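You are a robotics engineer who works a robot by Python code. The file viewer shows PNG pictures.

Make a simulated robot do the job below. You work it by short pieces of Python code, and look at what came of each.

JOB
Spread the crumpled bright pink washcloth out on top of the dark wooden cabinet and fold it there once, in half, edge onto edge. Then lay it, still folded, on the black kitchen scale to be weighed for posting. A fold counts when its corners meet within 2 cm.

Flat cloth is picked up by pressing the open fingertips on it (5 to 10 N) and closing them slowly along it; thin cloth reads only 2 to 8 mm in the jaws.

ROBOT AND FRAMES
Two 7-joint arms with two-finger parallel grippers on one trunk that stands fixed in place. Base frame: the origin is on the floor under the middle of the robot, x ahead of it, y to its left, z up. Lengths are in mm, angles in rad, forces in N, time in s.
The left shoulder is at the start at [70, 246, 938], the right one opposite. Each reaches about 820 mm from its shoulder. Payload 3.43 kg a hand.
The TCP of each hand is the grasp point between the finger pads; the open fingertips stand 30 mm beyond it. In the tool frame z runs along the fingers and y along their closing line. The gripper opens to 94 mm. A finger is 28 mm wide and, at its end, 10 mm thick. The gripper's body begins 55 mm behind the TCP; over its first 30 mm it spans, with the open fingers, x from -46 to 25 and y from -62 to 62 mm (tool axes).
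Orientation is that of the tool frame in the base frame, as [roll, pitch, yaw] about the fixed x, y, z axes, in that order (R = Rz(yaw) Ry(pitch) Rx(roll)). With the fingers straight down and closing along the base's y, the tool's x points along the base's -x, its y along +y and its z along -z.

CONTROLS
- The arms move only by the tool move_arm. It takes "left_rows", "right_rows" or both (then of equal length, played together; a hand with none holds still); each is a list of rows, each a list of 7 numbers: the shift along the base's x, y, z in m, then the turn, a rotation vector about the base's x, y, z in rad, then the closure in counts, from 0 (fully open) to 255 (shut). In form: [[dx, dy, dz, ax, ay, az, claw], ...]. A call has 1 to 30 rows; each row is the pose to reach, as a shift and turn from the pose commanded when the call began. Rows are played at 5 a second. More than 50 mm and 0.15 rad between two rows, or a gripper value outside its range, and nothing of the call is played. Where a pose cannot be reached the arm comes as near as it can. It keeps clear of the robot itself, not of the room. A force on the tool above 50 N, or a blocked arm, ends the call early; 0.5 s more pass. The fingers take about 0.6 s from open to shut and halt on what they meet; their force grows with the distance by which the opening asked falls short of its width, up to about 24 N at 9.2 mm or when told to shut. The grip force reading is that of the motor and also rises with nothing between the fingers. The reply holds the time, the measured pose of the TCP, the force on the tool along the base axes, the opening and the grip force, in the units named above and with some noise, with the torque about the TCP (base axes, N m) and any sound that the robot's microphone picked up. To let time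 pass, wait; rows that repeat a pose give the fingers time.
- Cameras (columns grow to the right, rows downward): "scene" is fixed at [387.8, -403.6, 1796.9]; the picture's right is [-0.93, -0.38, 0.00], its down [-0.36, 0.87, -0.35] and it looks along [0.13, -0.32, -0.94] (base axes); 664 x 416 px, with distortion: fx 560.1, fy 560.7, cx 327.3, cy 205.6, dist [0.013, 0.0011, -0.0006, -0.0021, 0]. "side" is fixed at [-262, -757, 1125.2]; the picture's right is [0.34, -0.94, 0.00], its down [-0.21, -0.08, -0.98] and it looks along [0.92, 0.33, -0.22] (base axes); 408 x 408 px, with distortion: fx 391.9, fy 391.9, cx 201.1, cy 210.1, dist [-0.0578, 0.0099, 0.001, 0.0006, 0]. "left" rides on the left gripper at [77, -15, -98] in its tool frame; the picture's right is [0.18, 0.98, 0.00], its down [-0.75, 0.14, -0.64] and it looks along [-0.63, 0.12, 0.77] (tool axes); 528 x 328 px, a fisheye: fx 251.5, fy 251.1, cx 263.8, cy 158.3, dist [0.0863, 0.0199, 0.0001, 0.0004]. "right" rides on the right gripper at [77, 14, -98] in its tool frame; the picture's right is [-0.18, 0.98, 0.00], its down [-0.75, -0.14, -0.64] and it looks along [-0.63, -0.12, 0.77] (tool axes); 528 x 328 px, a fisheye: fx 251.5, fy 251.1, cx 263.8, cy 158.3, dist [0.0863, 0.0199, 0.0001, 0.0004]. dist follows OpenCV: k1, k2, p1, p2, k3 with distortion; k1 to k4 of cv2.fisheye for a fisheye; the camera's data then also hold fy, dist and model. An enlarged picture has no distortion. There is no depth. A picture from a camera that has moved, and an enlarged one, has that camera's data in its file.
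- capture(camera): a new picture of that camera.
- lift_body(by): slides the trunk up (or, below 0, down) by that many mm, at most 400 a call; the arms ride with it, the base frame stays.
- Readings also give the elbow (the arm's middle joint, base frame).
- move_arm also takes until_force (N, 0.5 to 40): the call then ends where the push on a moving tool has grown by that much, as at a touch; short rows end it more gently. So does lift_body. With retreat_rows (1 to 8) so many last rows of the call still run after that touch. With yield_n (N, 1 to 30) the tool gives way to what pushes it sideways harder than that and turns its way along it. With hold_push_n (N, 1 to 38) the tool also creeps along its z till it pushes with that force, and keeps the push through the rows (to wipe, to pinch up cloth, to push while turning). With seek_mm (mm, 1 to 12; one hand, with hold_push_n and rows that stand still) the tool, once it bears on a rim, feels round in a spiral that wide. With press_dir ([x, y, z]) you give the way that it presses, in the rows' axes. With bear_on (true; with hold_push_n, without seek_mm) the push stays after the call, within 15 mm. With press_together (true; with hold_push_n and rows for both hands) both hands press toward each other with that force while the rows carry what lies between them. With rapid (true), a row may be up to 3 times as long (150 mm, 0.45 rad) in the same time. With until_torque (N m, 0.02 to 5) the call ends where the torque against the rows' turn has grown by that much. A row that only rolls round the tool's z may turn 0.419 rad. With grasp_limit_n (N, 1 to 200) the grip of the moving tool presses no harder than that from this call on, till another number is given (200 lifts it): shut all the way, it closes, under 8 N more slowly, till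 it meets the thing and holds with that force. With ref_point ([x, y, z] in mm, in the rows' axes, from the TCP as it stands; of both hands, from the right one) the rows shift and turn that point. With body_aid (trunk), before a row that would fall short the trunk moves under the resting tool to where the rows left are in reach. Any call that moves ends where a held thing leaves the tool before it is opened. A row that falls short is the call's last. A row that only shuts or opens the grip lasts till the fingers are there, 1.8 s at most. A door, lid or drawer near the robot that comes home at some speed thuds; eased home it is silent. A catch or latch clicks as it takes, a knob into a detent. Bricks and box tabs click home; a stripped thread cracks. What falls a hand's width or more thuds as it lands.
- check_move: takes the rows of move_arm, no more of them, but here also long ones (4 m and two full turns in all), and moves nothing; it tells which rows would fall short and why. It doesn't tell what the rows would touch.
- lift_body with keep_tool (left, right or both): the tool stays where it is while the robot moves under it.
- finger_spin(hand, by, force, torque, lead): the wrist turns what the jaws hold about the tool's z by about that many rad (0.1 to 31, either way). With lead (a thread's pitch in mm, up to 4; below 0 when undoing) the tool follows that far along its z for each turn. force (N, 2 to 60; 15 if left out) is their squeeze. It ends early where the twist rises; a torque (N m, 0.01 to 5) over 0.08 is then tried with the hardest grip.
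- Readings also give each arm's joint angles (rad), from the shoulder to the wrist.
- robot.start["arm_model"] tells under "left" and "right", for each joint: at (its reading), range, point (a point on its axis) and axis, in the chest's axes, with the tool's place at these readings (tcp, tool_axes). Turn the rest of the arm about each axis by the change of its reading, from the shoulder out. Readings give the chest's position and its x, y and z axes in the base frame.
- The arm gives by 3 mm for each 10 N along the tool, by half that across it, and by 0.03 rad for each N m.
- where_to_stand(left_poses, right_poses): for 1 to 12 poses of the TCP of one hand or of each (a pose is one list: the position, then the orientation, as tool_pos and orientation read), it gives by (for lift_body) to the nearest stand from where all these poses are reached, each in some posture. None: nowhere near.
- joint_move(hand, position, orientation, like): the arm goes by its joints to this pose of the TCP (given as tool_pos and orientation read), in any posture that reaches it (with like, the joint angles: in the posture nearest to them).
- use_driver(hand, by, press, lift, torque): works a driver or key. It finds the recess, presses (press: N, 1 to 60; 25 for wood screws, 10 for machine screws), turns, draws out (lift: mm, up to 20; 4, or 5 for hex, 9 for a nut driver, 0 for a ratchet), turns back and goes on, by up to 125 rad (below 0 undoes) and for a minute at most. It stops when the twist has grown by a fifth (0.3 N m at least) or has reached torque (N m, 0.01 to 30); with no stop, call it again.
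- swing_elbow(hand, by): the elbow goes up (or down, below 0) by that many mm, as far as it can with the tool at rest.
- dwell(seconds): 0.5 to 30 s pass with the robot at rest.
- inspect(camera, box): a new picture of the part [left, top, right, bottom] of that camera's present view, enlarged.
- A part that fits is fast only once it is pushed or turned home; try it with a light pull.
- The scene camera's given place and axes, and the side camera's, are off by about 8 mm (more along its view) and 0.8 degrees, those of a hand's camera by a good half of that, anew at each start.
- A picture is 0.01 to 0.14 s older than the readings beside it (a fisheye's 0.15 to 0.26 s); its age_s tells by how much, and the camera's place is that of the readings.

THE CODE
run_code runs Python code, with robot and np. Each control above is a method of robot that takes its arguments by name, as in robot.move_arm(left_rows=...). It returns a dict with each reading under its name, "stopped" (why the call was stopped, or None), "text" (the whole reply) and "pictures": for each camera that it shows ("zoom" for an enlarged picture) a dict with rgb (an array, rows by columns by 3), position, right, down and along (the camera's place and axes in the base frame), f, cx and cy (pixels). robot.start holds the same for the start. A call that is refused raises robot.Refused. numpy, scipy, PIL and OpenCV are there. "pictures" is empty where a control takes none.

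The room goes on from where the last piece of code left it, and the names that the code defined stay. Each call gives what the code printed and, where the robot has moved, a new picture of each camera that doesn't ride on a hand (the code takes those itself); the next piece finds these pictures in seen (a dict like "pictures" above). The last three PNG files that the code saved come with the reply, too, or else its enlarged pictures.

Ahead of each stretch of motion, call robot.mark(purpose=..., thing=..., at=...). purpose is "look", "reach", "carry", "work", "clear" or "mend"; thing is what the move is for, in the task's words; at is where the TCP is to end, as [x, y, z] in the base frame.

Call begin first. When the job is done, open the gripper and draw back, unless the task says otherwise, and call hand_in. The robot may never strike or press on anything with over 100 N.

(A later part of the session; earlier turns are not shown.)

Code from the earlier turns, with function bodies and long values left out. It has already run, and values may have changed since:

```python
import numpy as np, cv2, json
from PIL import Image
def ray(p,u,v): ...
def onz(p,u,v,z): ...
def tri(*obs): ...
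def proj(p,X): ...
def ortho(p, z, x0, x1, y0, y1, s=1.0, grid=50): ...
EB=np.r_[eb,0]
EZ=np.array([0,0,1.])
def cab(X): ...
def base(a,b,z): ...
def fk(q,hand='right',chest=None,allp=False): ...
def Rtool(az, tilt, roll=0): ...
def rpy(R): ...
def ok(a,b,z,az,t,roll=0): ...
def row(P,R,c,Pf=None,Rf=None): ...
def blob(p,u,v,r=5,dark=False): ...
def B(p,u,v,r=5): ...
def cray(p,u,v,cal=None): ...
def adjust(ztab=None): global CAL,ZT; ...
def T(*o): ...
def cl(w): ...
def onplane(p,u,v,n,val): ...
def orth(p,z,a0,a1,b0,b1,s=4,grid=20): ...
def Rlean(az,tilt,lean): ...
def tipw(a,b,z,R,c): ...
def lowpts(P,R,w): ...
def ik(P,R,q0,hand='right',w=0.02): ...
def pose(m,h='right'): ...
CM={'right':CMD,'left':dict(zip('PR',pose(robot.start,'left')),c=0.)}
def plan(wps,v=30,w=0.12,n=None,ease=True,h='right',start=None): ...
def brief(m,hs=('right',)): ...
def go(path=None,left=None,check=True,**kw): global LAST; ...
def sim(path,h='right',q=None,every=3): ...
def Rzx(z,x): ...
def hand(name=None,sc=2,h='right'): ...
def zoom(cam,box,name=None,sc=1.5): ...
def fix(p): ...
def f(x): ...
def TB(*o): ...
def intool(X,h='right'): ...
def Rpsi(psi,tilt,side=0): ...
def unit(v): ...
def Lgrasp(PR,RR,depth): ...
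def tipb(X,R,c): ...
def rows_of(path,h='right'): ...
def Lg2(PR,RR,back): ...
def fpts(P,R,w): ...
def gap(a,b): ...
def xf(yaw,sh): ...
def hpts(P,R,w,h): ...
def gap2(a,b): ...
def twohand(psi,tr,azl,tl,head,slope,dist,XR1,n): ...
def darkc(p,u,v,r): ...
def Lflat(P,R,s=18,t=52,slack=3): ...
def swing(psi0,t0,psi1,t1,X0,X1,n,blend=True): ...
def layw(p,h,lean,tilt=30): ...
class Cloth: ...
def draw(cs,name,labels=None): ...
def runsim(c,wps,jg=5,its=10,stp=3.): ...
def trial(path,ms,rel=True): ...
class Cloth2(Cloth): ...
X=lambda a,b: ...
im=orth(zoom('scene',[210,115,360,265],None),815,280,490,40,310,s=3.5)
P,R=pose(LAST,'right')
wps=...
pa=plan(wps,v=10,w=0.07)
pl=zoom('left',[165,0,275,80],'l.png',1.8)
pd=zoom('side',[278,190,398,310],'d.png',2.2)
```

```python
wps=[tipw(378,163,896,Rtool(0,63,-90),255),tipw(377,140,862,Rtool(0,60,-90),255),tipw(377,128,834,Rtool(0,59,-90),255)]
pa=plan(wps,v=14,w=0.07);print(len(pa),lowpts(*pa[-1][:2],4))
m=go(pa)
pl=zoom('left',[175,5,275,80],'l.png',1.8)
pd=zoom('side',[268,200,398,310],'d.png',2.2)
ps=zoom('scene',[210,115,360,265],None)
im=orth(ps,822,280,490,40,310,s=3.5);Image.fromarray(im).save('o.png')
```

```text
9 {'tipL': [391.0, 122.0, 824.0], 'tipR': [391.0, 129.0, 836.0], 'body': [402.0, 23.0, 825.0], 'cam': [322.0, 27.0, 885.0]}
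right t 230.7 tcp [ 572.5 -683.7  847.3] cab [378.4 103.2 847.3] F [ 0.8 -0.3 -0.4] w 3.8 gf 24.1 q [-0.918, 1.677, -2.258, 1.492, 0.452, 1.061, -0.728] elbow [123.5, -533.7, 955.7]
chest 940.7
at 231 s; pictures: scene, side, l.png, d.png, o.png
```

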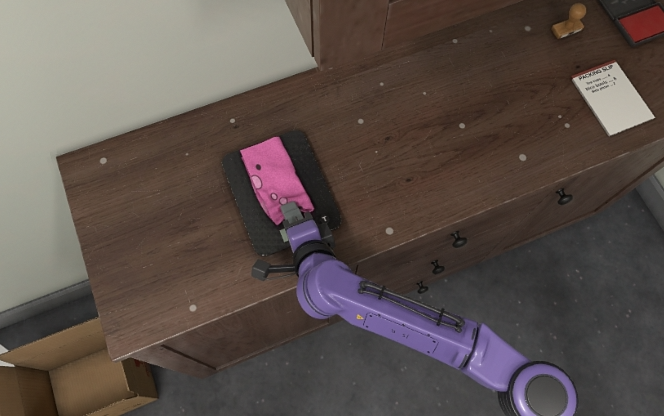

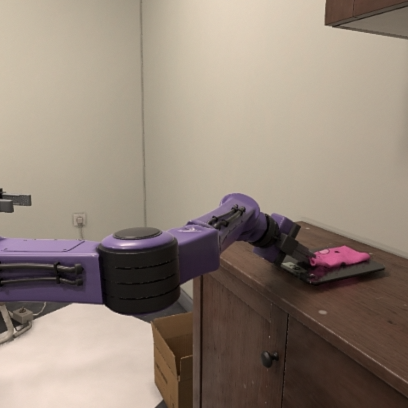

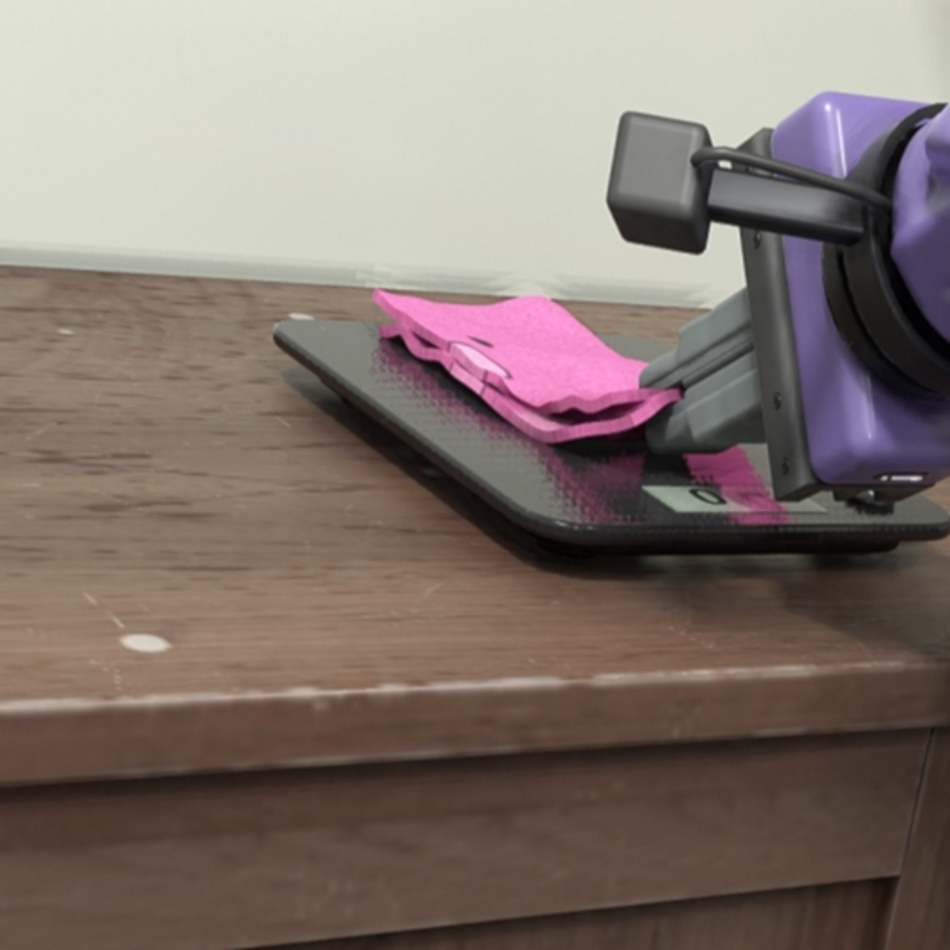

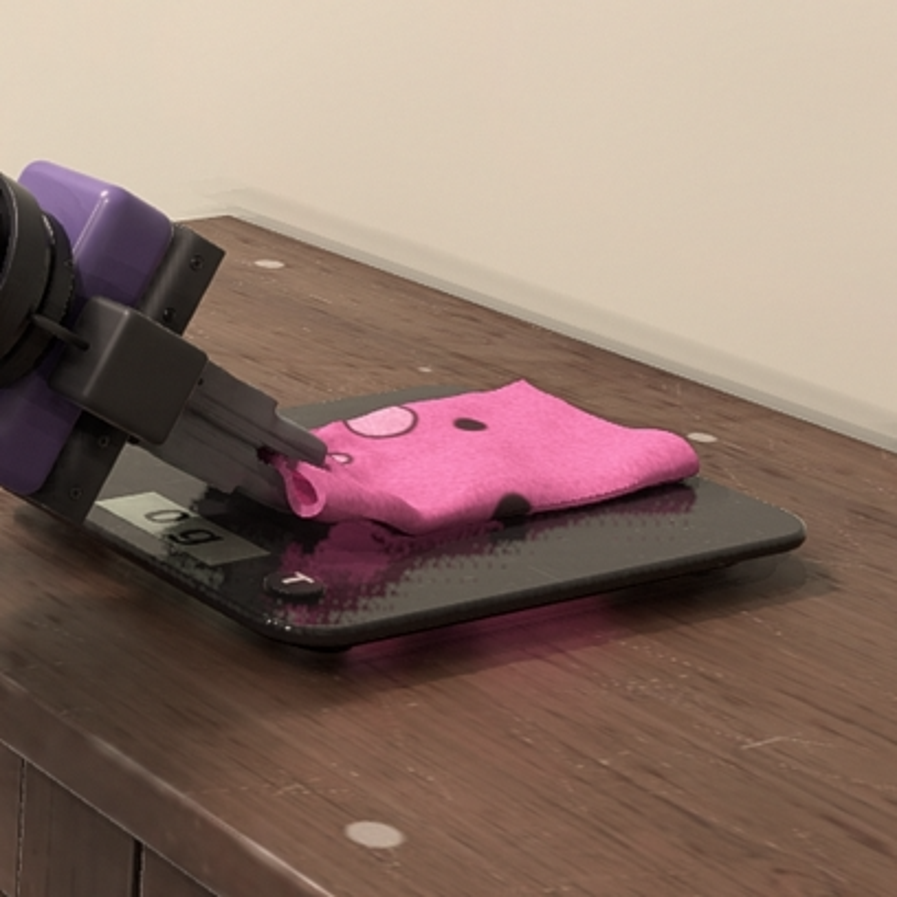

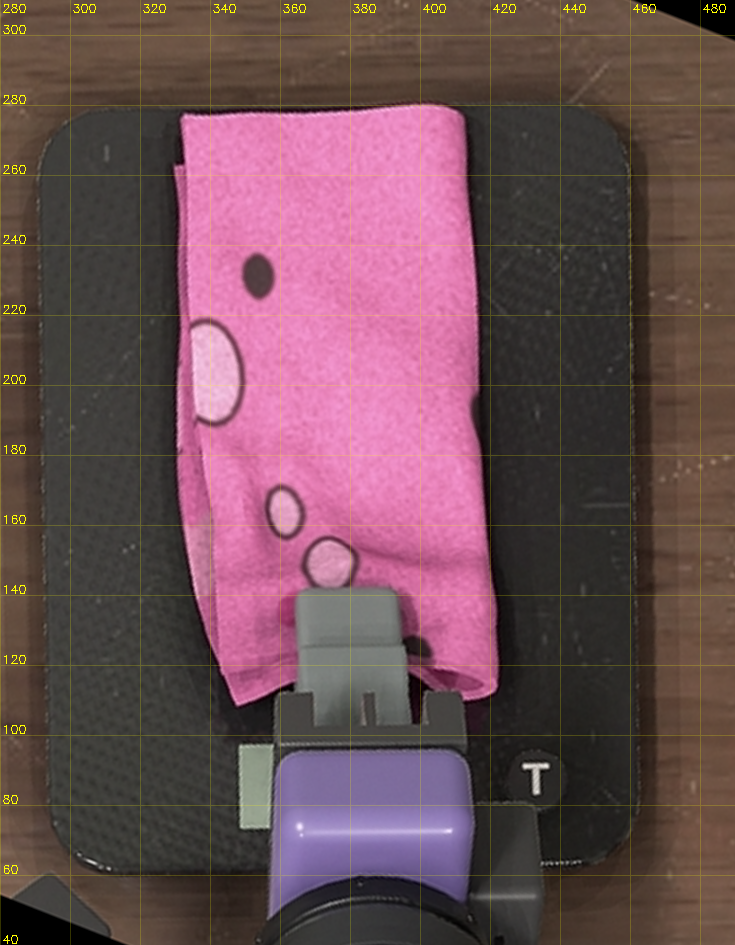

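```python
R0=CM['right']['R'];P0=CM['right']['P']-2*EB-1*EZ
p1=[(P0+2*R0[:,1],R0,cl(8)),(P0+6.5*R0[:,1],R0,cl(16)),(P0+10*R0[:,1]-2*EB,R0,cl(24))]
Pa=P0+10*R0[:,1]
wps=[(Pa-20*EB,R0,cl(25)),(Pa-42*EB+5*EZ,R0,cl(28)),tipw(380,55,890,Rtool(0,60,-90),cl(44))]
pa=p1+plan(wps,v=14,w=0.1,start=p1[-1])
for P,R,c in pa: l=lowpts(P,R,94*(1-c/255));print(l['tipL'],l['body'])
robot.mark(purpose='clear',thing='folded pink washcloth, lying on the scale',at=[float(x) for x in pa[-1][0]])
m=go(pa)
pl=zoom('left',[200,20,270,75],'l.png',2)
pd=zoom('side',[288,225,388,300],'d.png',2.4)
ps=zoom('scene',[210,115,360,265],None)
im=orth(ps,822,280,490,40,310,s=3.5);Image.fromarray(im).save('o.png')
ph=hand()
```

```text
[391.0, 120.0, 823.0] [402.0, 22.0, 825.0]
[391.0, 120.0, 823.0] [402.0, 25.0, 829.0]
[391.0, 118.0, 823.0] [402.0, 24.0, 832.0]
[391.0, 108.0, 822.0] [402.0, 15.0, 832.0]
[391.0, 96.0, 822.0] [402.0, 3.0, 832.0]
[391.0, 83.0, 824.0] [402.0, -10.0, 835.0]
[391.0, 71.0, 828.0] [402.0, -21.0, 840.0]
[392.0, 60.0, 834.0] [402.0, -31.0, 848.0]
[392.0, 50.0, 843.0] [403.0, -40.0, 858.0]
[393.0, 44.0, 853.0] [404.0, -46.0, 868.0]
[394.0, 39.0, 862.0] [405.0, -50.0, 879.0]
right t 233.4 tcp [ 519.3 -630.   903.5] cab [379.1  27.6 903.5] F [-0.3  0.   0. ] w 44.0 gf 0.0 q [-0.787, 1.473, -2.131, 1.831, 0.272, 1.428, -0.955] elbow [79.1, -534.0, 927.5]
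chest 940.7
at 233 s; pictures: scene, side, l.png, d.png, o.png
```

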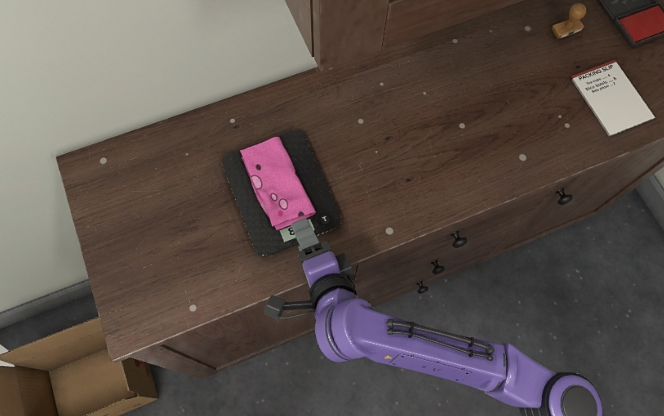

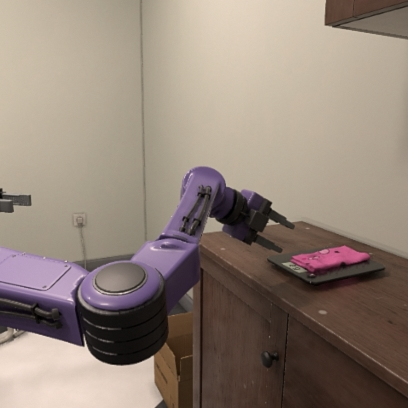

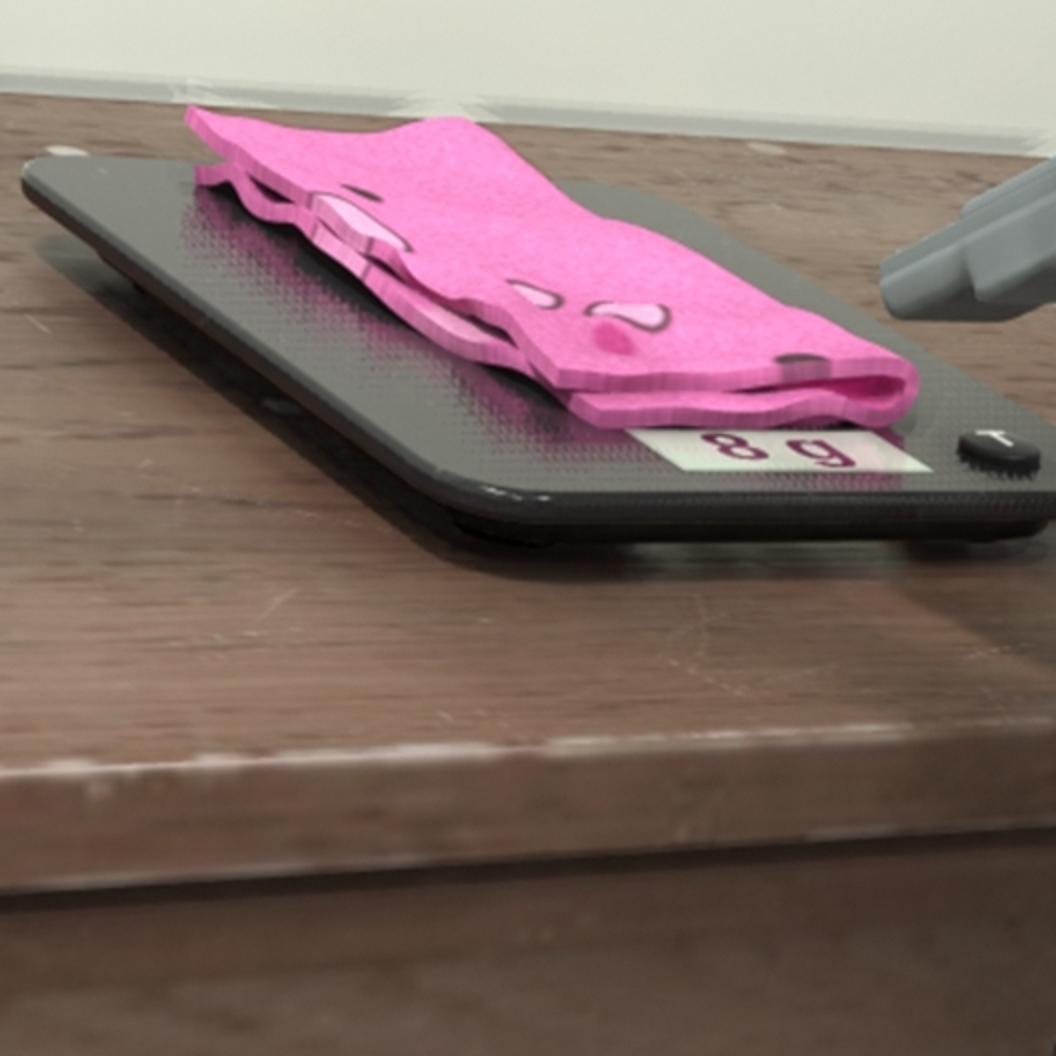

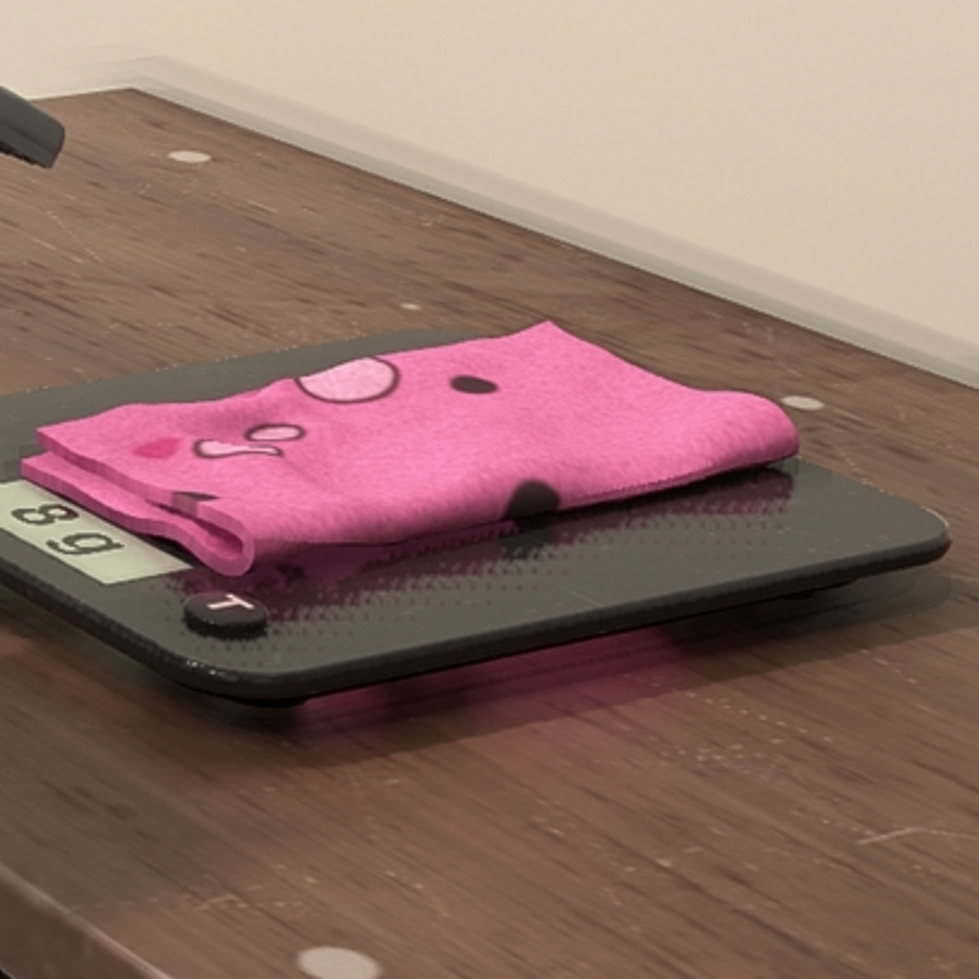

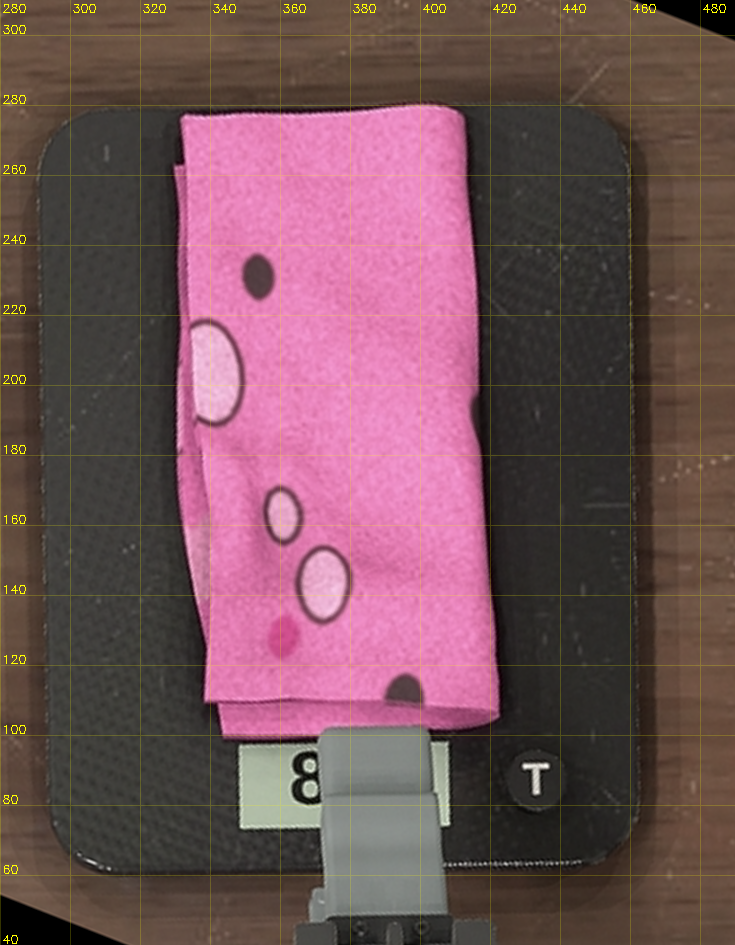

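```python
X=lambda a,b:proj(fix(ps),base(a,b,822)[None])[0]
a=T((ps,*X(343.3,100)),(pl,601/2,411/2));b=T((ps,*X(338.5,110)),(pl,561/2,371/2));print('near',a,b,np.round(b[0]-a[0],1),round(np.linalg.norm(b[0]-a[0]),1))
a=T((ps,*X(343.3,100)),(pd,21/2.4,458/2.4));b=T((ps,*X(338.5,110)),(pd,37/2.4,427/2.4));print('near (side)',a,b,np.round(b[0]-a[0],1),round(np.linalg.norm(b[0]-a[0]),1))
a=T((ps,*X(329.7,263)),(pl,196/2,167/2));b=T((ps,*X(332.5,277.5)),(pl,192/2,106/2));print('far',a,b,np.round(b[0]-a[0],1),round(np.linalg.norm(b[0]-a[0]),1))
print('far top (side)',T((ps,*X(332.5,277.5)),(pd,548/2.4,320/2.4)))
print('plate',T((ps,*X(348.3,73.5)),(pl,681/2,470/2)),T((ps,*X(408,74.5)),(pd,106/2.4,585/2.4)))
pz=zoom('right',[230,0,350,130],'z.png',1.8)
```

```text
near (array([343.5, 102.6, 814.1]), [0.0, 0.0]) (array([338.6, 111.2, 818.7]), [0.0, 0.0]) [-4.9  8.6  4.6] 10.9
near (side) (array([343.6, 101.4, 818.9]), [0.4, 0.4]) (array([338.6, 109.6, 823.9]), [0.3, 0.3]) [-5.   8.2  5. ] 10.8
far (array([330.2, 267.7, 812.5]), [0.4, 0.4]) (array([332.9, 277.1, 822.3]), [0.5, 0.5]) [2.7 9.4 9.8] 13.8
far top (side) (array([332.4, 274.4, 828. ]), [0.0, 0.0])
plate (array([348.3,  77.1, 811.4]), [0.4, 0.4]) (array([408.7,  76.7, 815. ]), [0.0, 0.0])
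at 233 s; pictures: z.png
```

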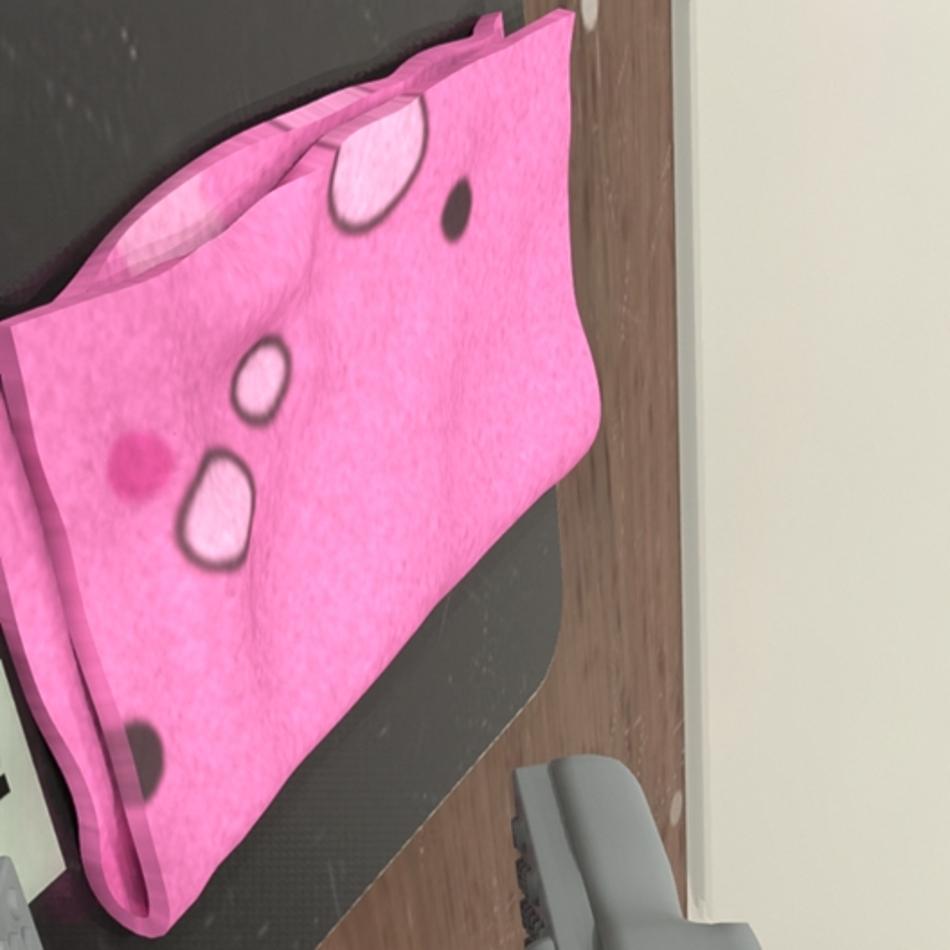

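```python
pa=plan([tipw(410,-70,945,Rtool(0,62,-90),0)],v=28,w=0.1)
robot.mark(purpose='clear',thing='folded pink washcloth on the scale',at=[float(x) for x in pa[-1][0]])
m=go(pa)
ps=zoom('scene',[200,115,360,270],'s.png',1.6)
pl=zoom('left',[200,20,270,75],'l.png',1.6)
print(m['text'][:600])
```

```text
right t 235.2 tcp [ 411.3 -563.8  956.6] cab [410.5 -95.1 956.6] F [-0.5 -1.  -0.1] w 93.8 gf 0.1 q [-0.77, 1.19, -1.859, 2.293, 0.11, 1.866, -1.241] elbow [19.8, -527.5, 876.7]
chest 940.7 
time: 235.2
left_tool_pos: [427.1, -19.2, 936.3]
left_orientation: [-3.12, -1.551, -1.417]
left_force: [0.2, -0.1, -0.7]
left_torque: [0.0, 0.02, -0.01]
left_grip_width: 60.1
left_gripper_force: 0.1
left_joint angles: [0.85, 0.84, 2.32, 2.227, 1.693, 0.552, -0.637]
left_elbow: [240.4, 446.4, 818.9]
right_tool_pos: [411.3, -563.8, 956.6]
right_orientation: [2.061, 0.008, 0.784]
right_force: [-0.5, -1.0, -0.1]
right_torque: [0.0, 0.0, 0.02]
right_grip_width: 93.8
right_gripper_force: 0.1
right_joint angles: [-0.77, 1.19, -1.859, 2.293, 0.11, 1.866, -1.241]
right_elbow: [19.8, -527.5, 876.7]
righ
at 235 s; pictures: scene, side, s.png, l.png
```

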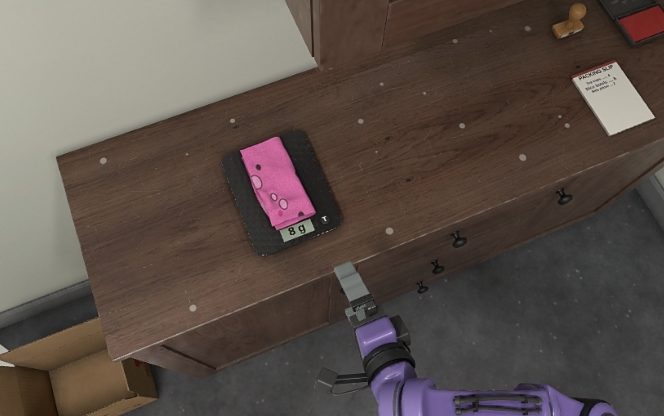

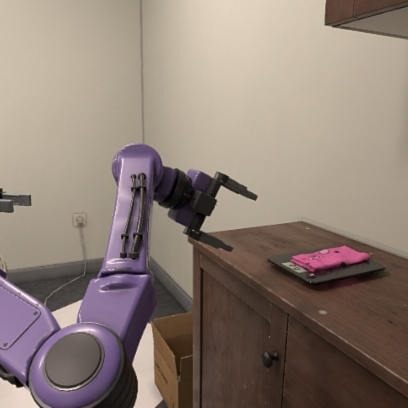

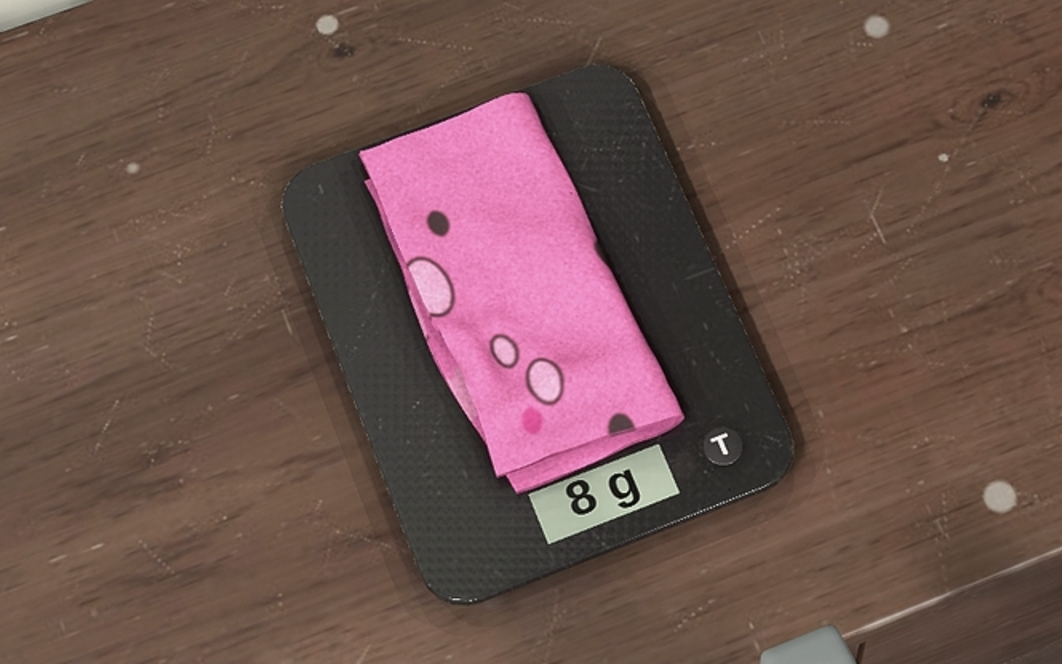

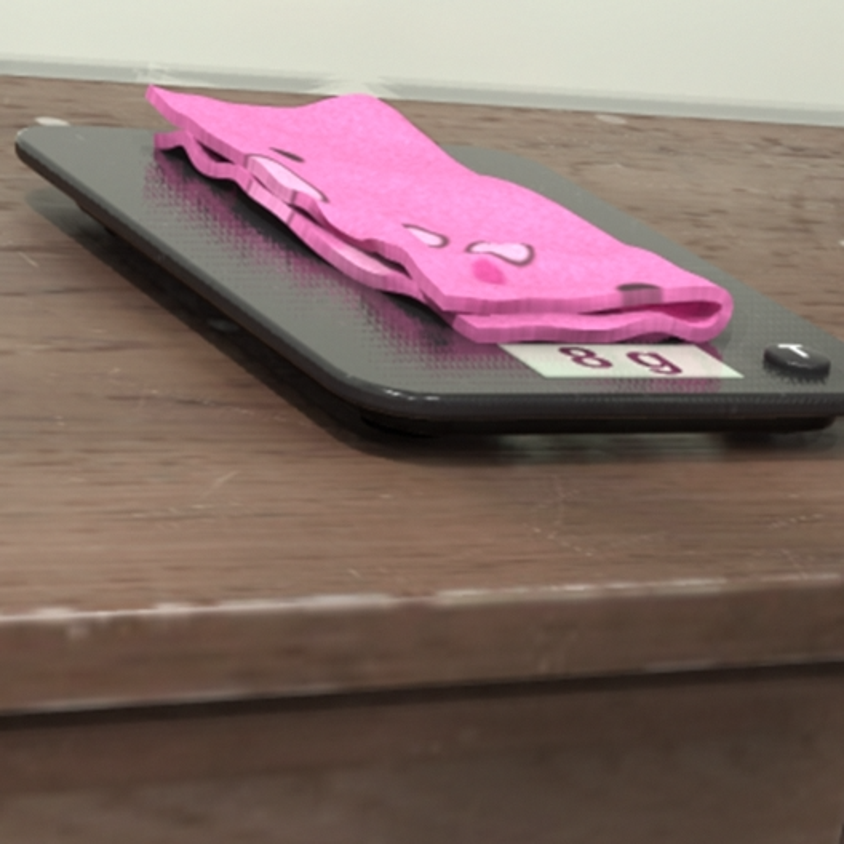

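Request:
hand_in()

```text
Handed in.
```

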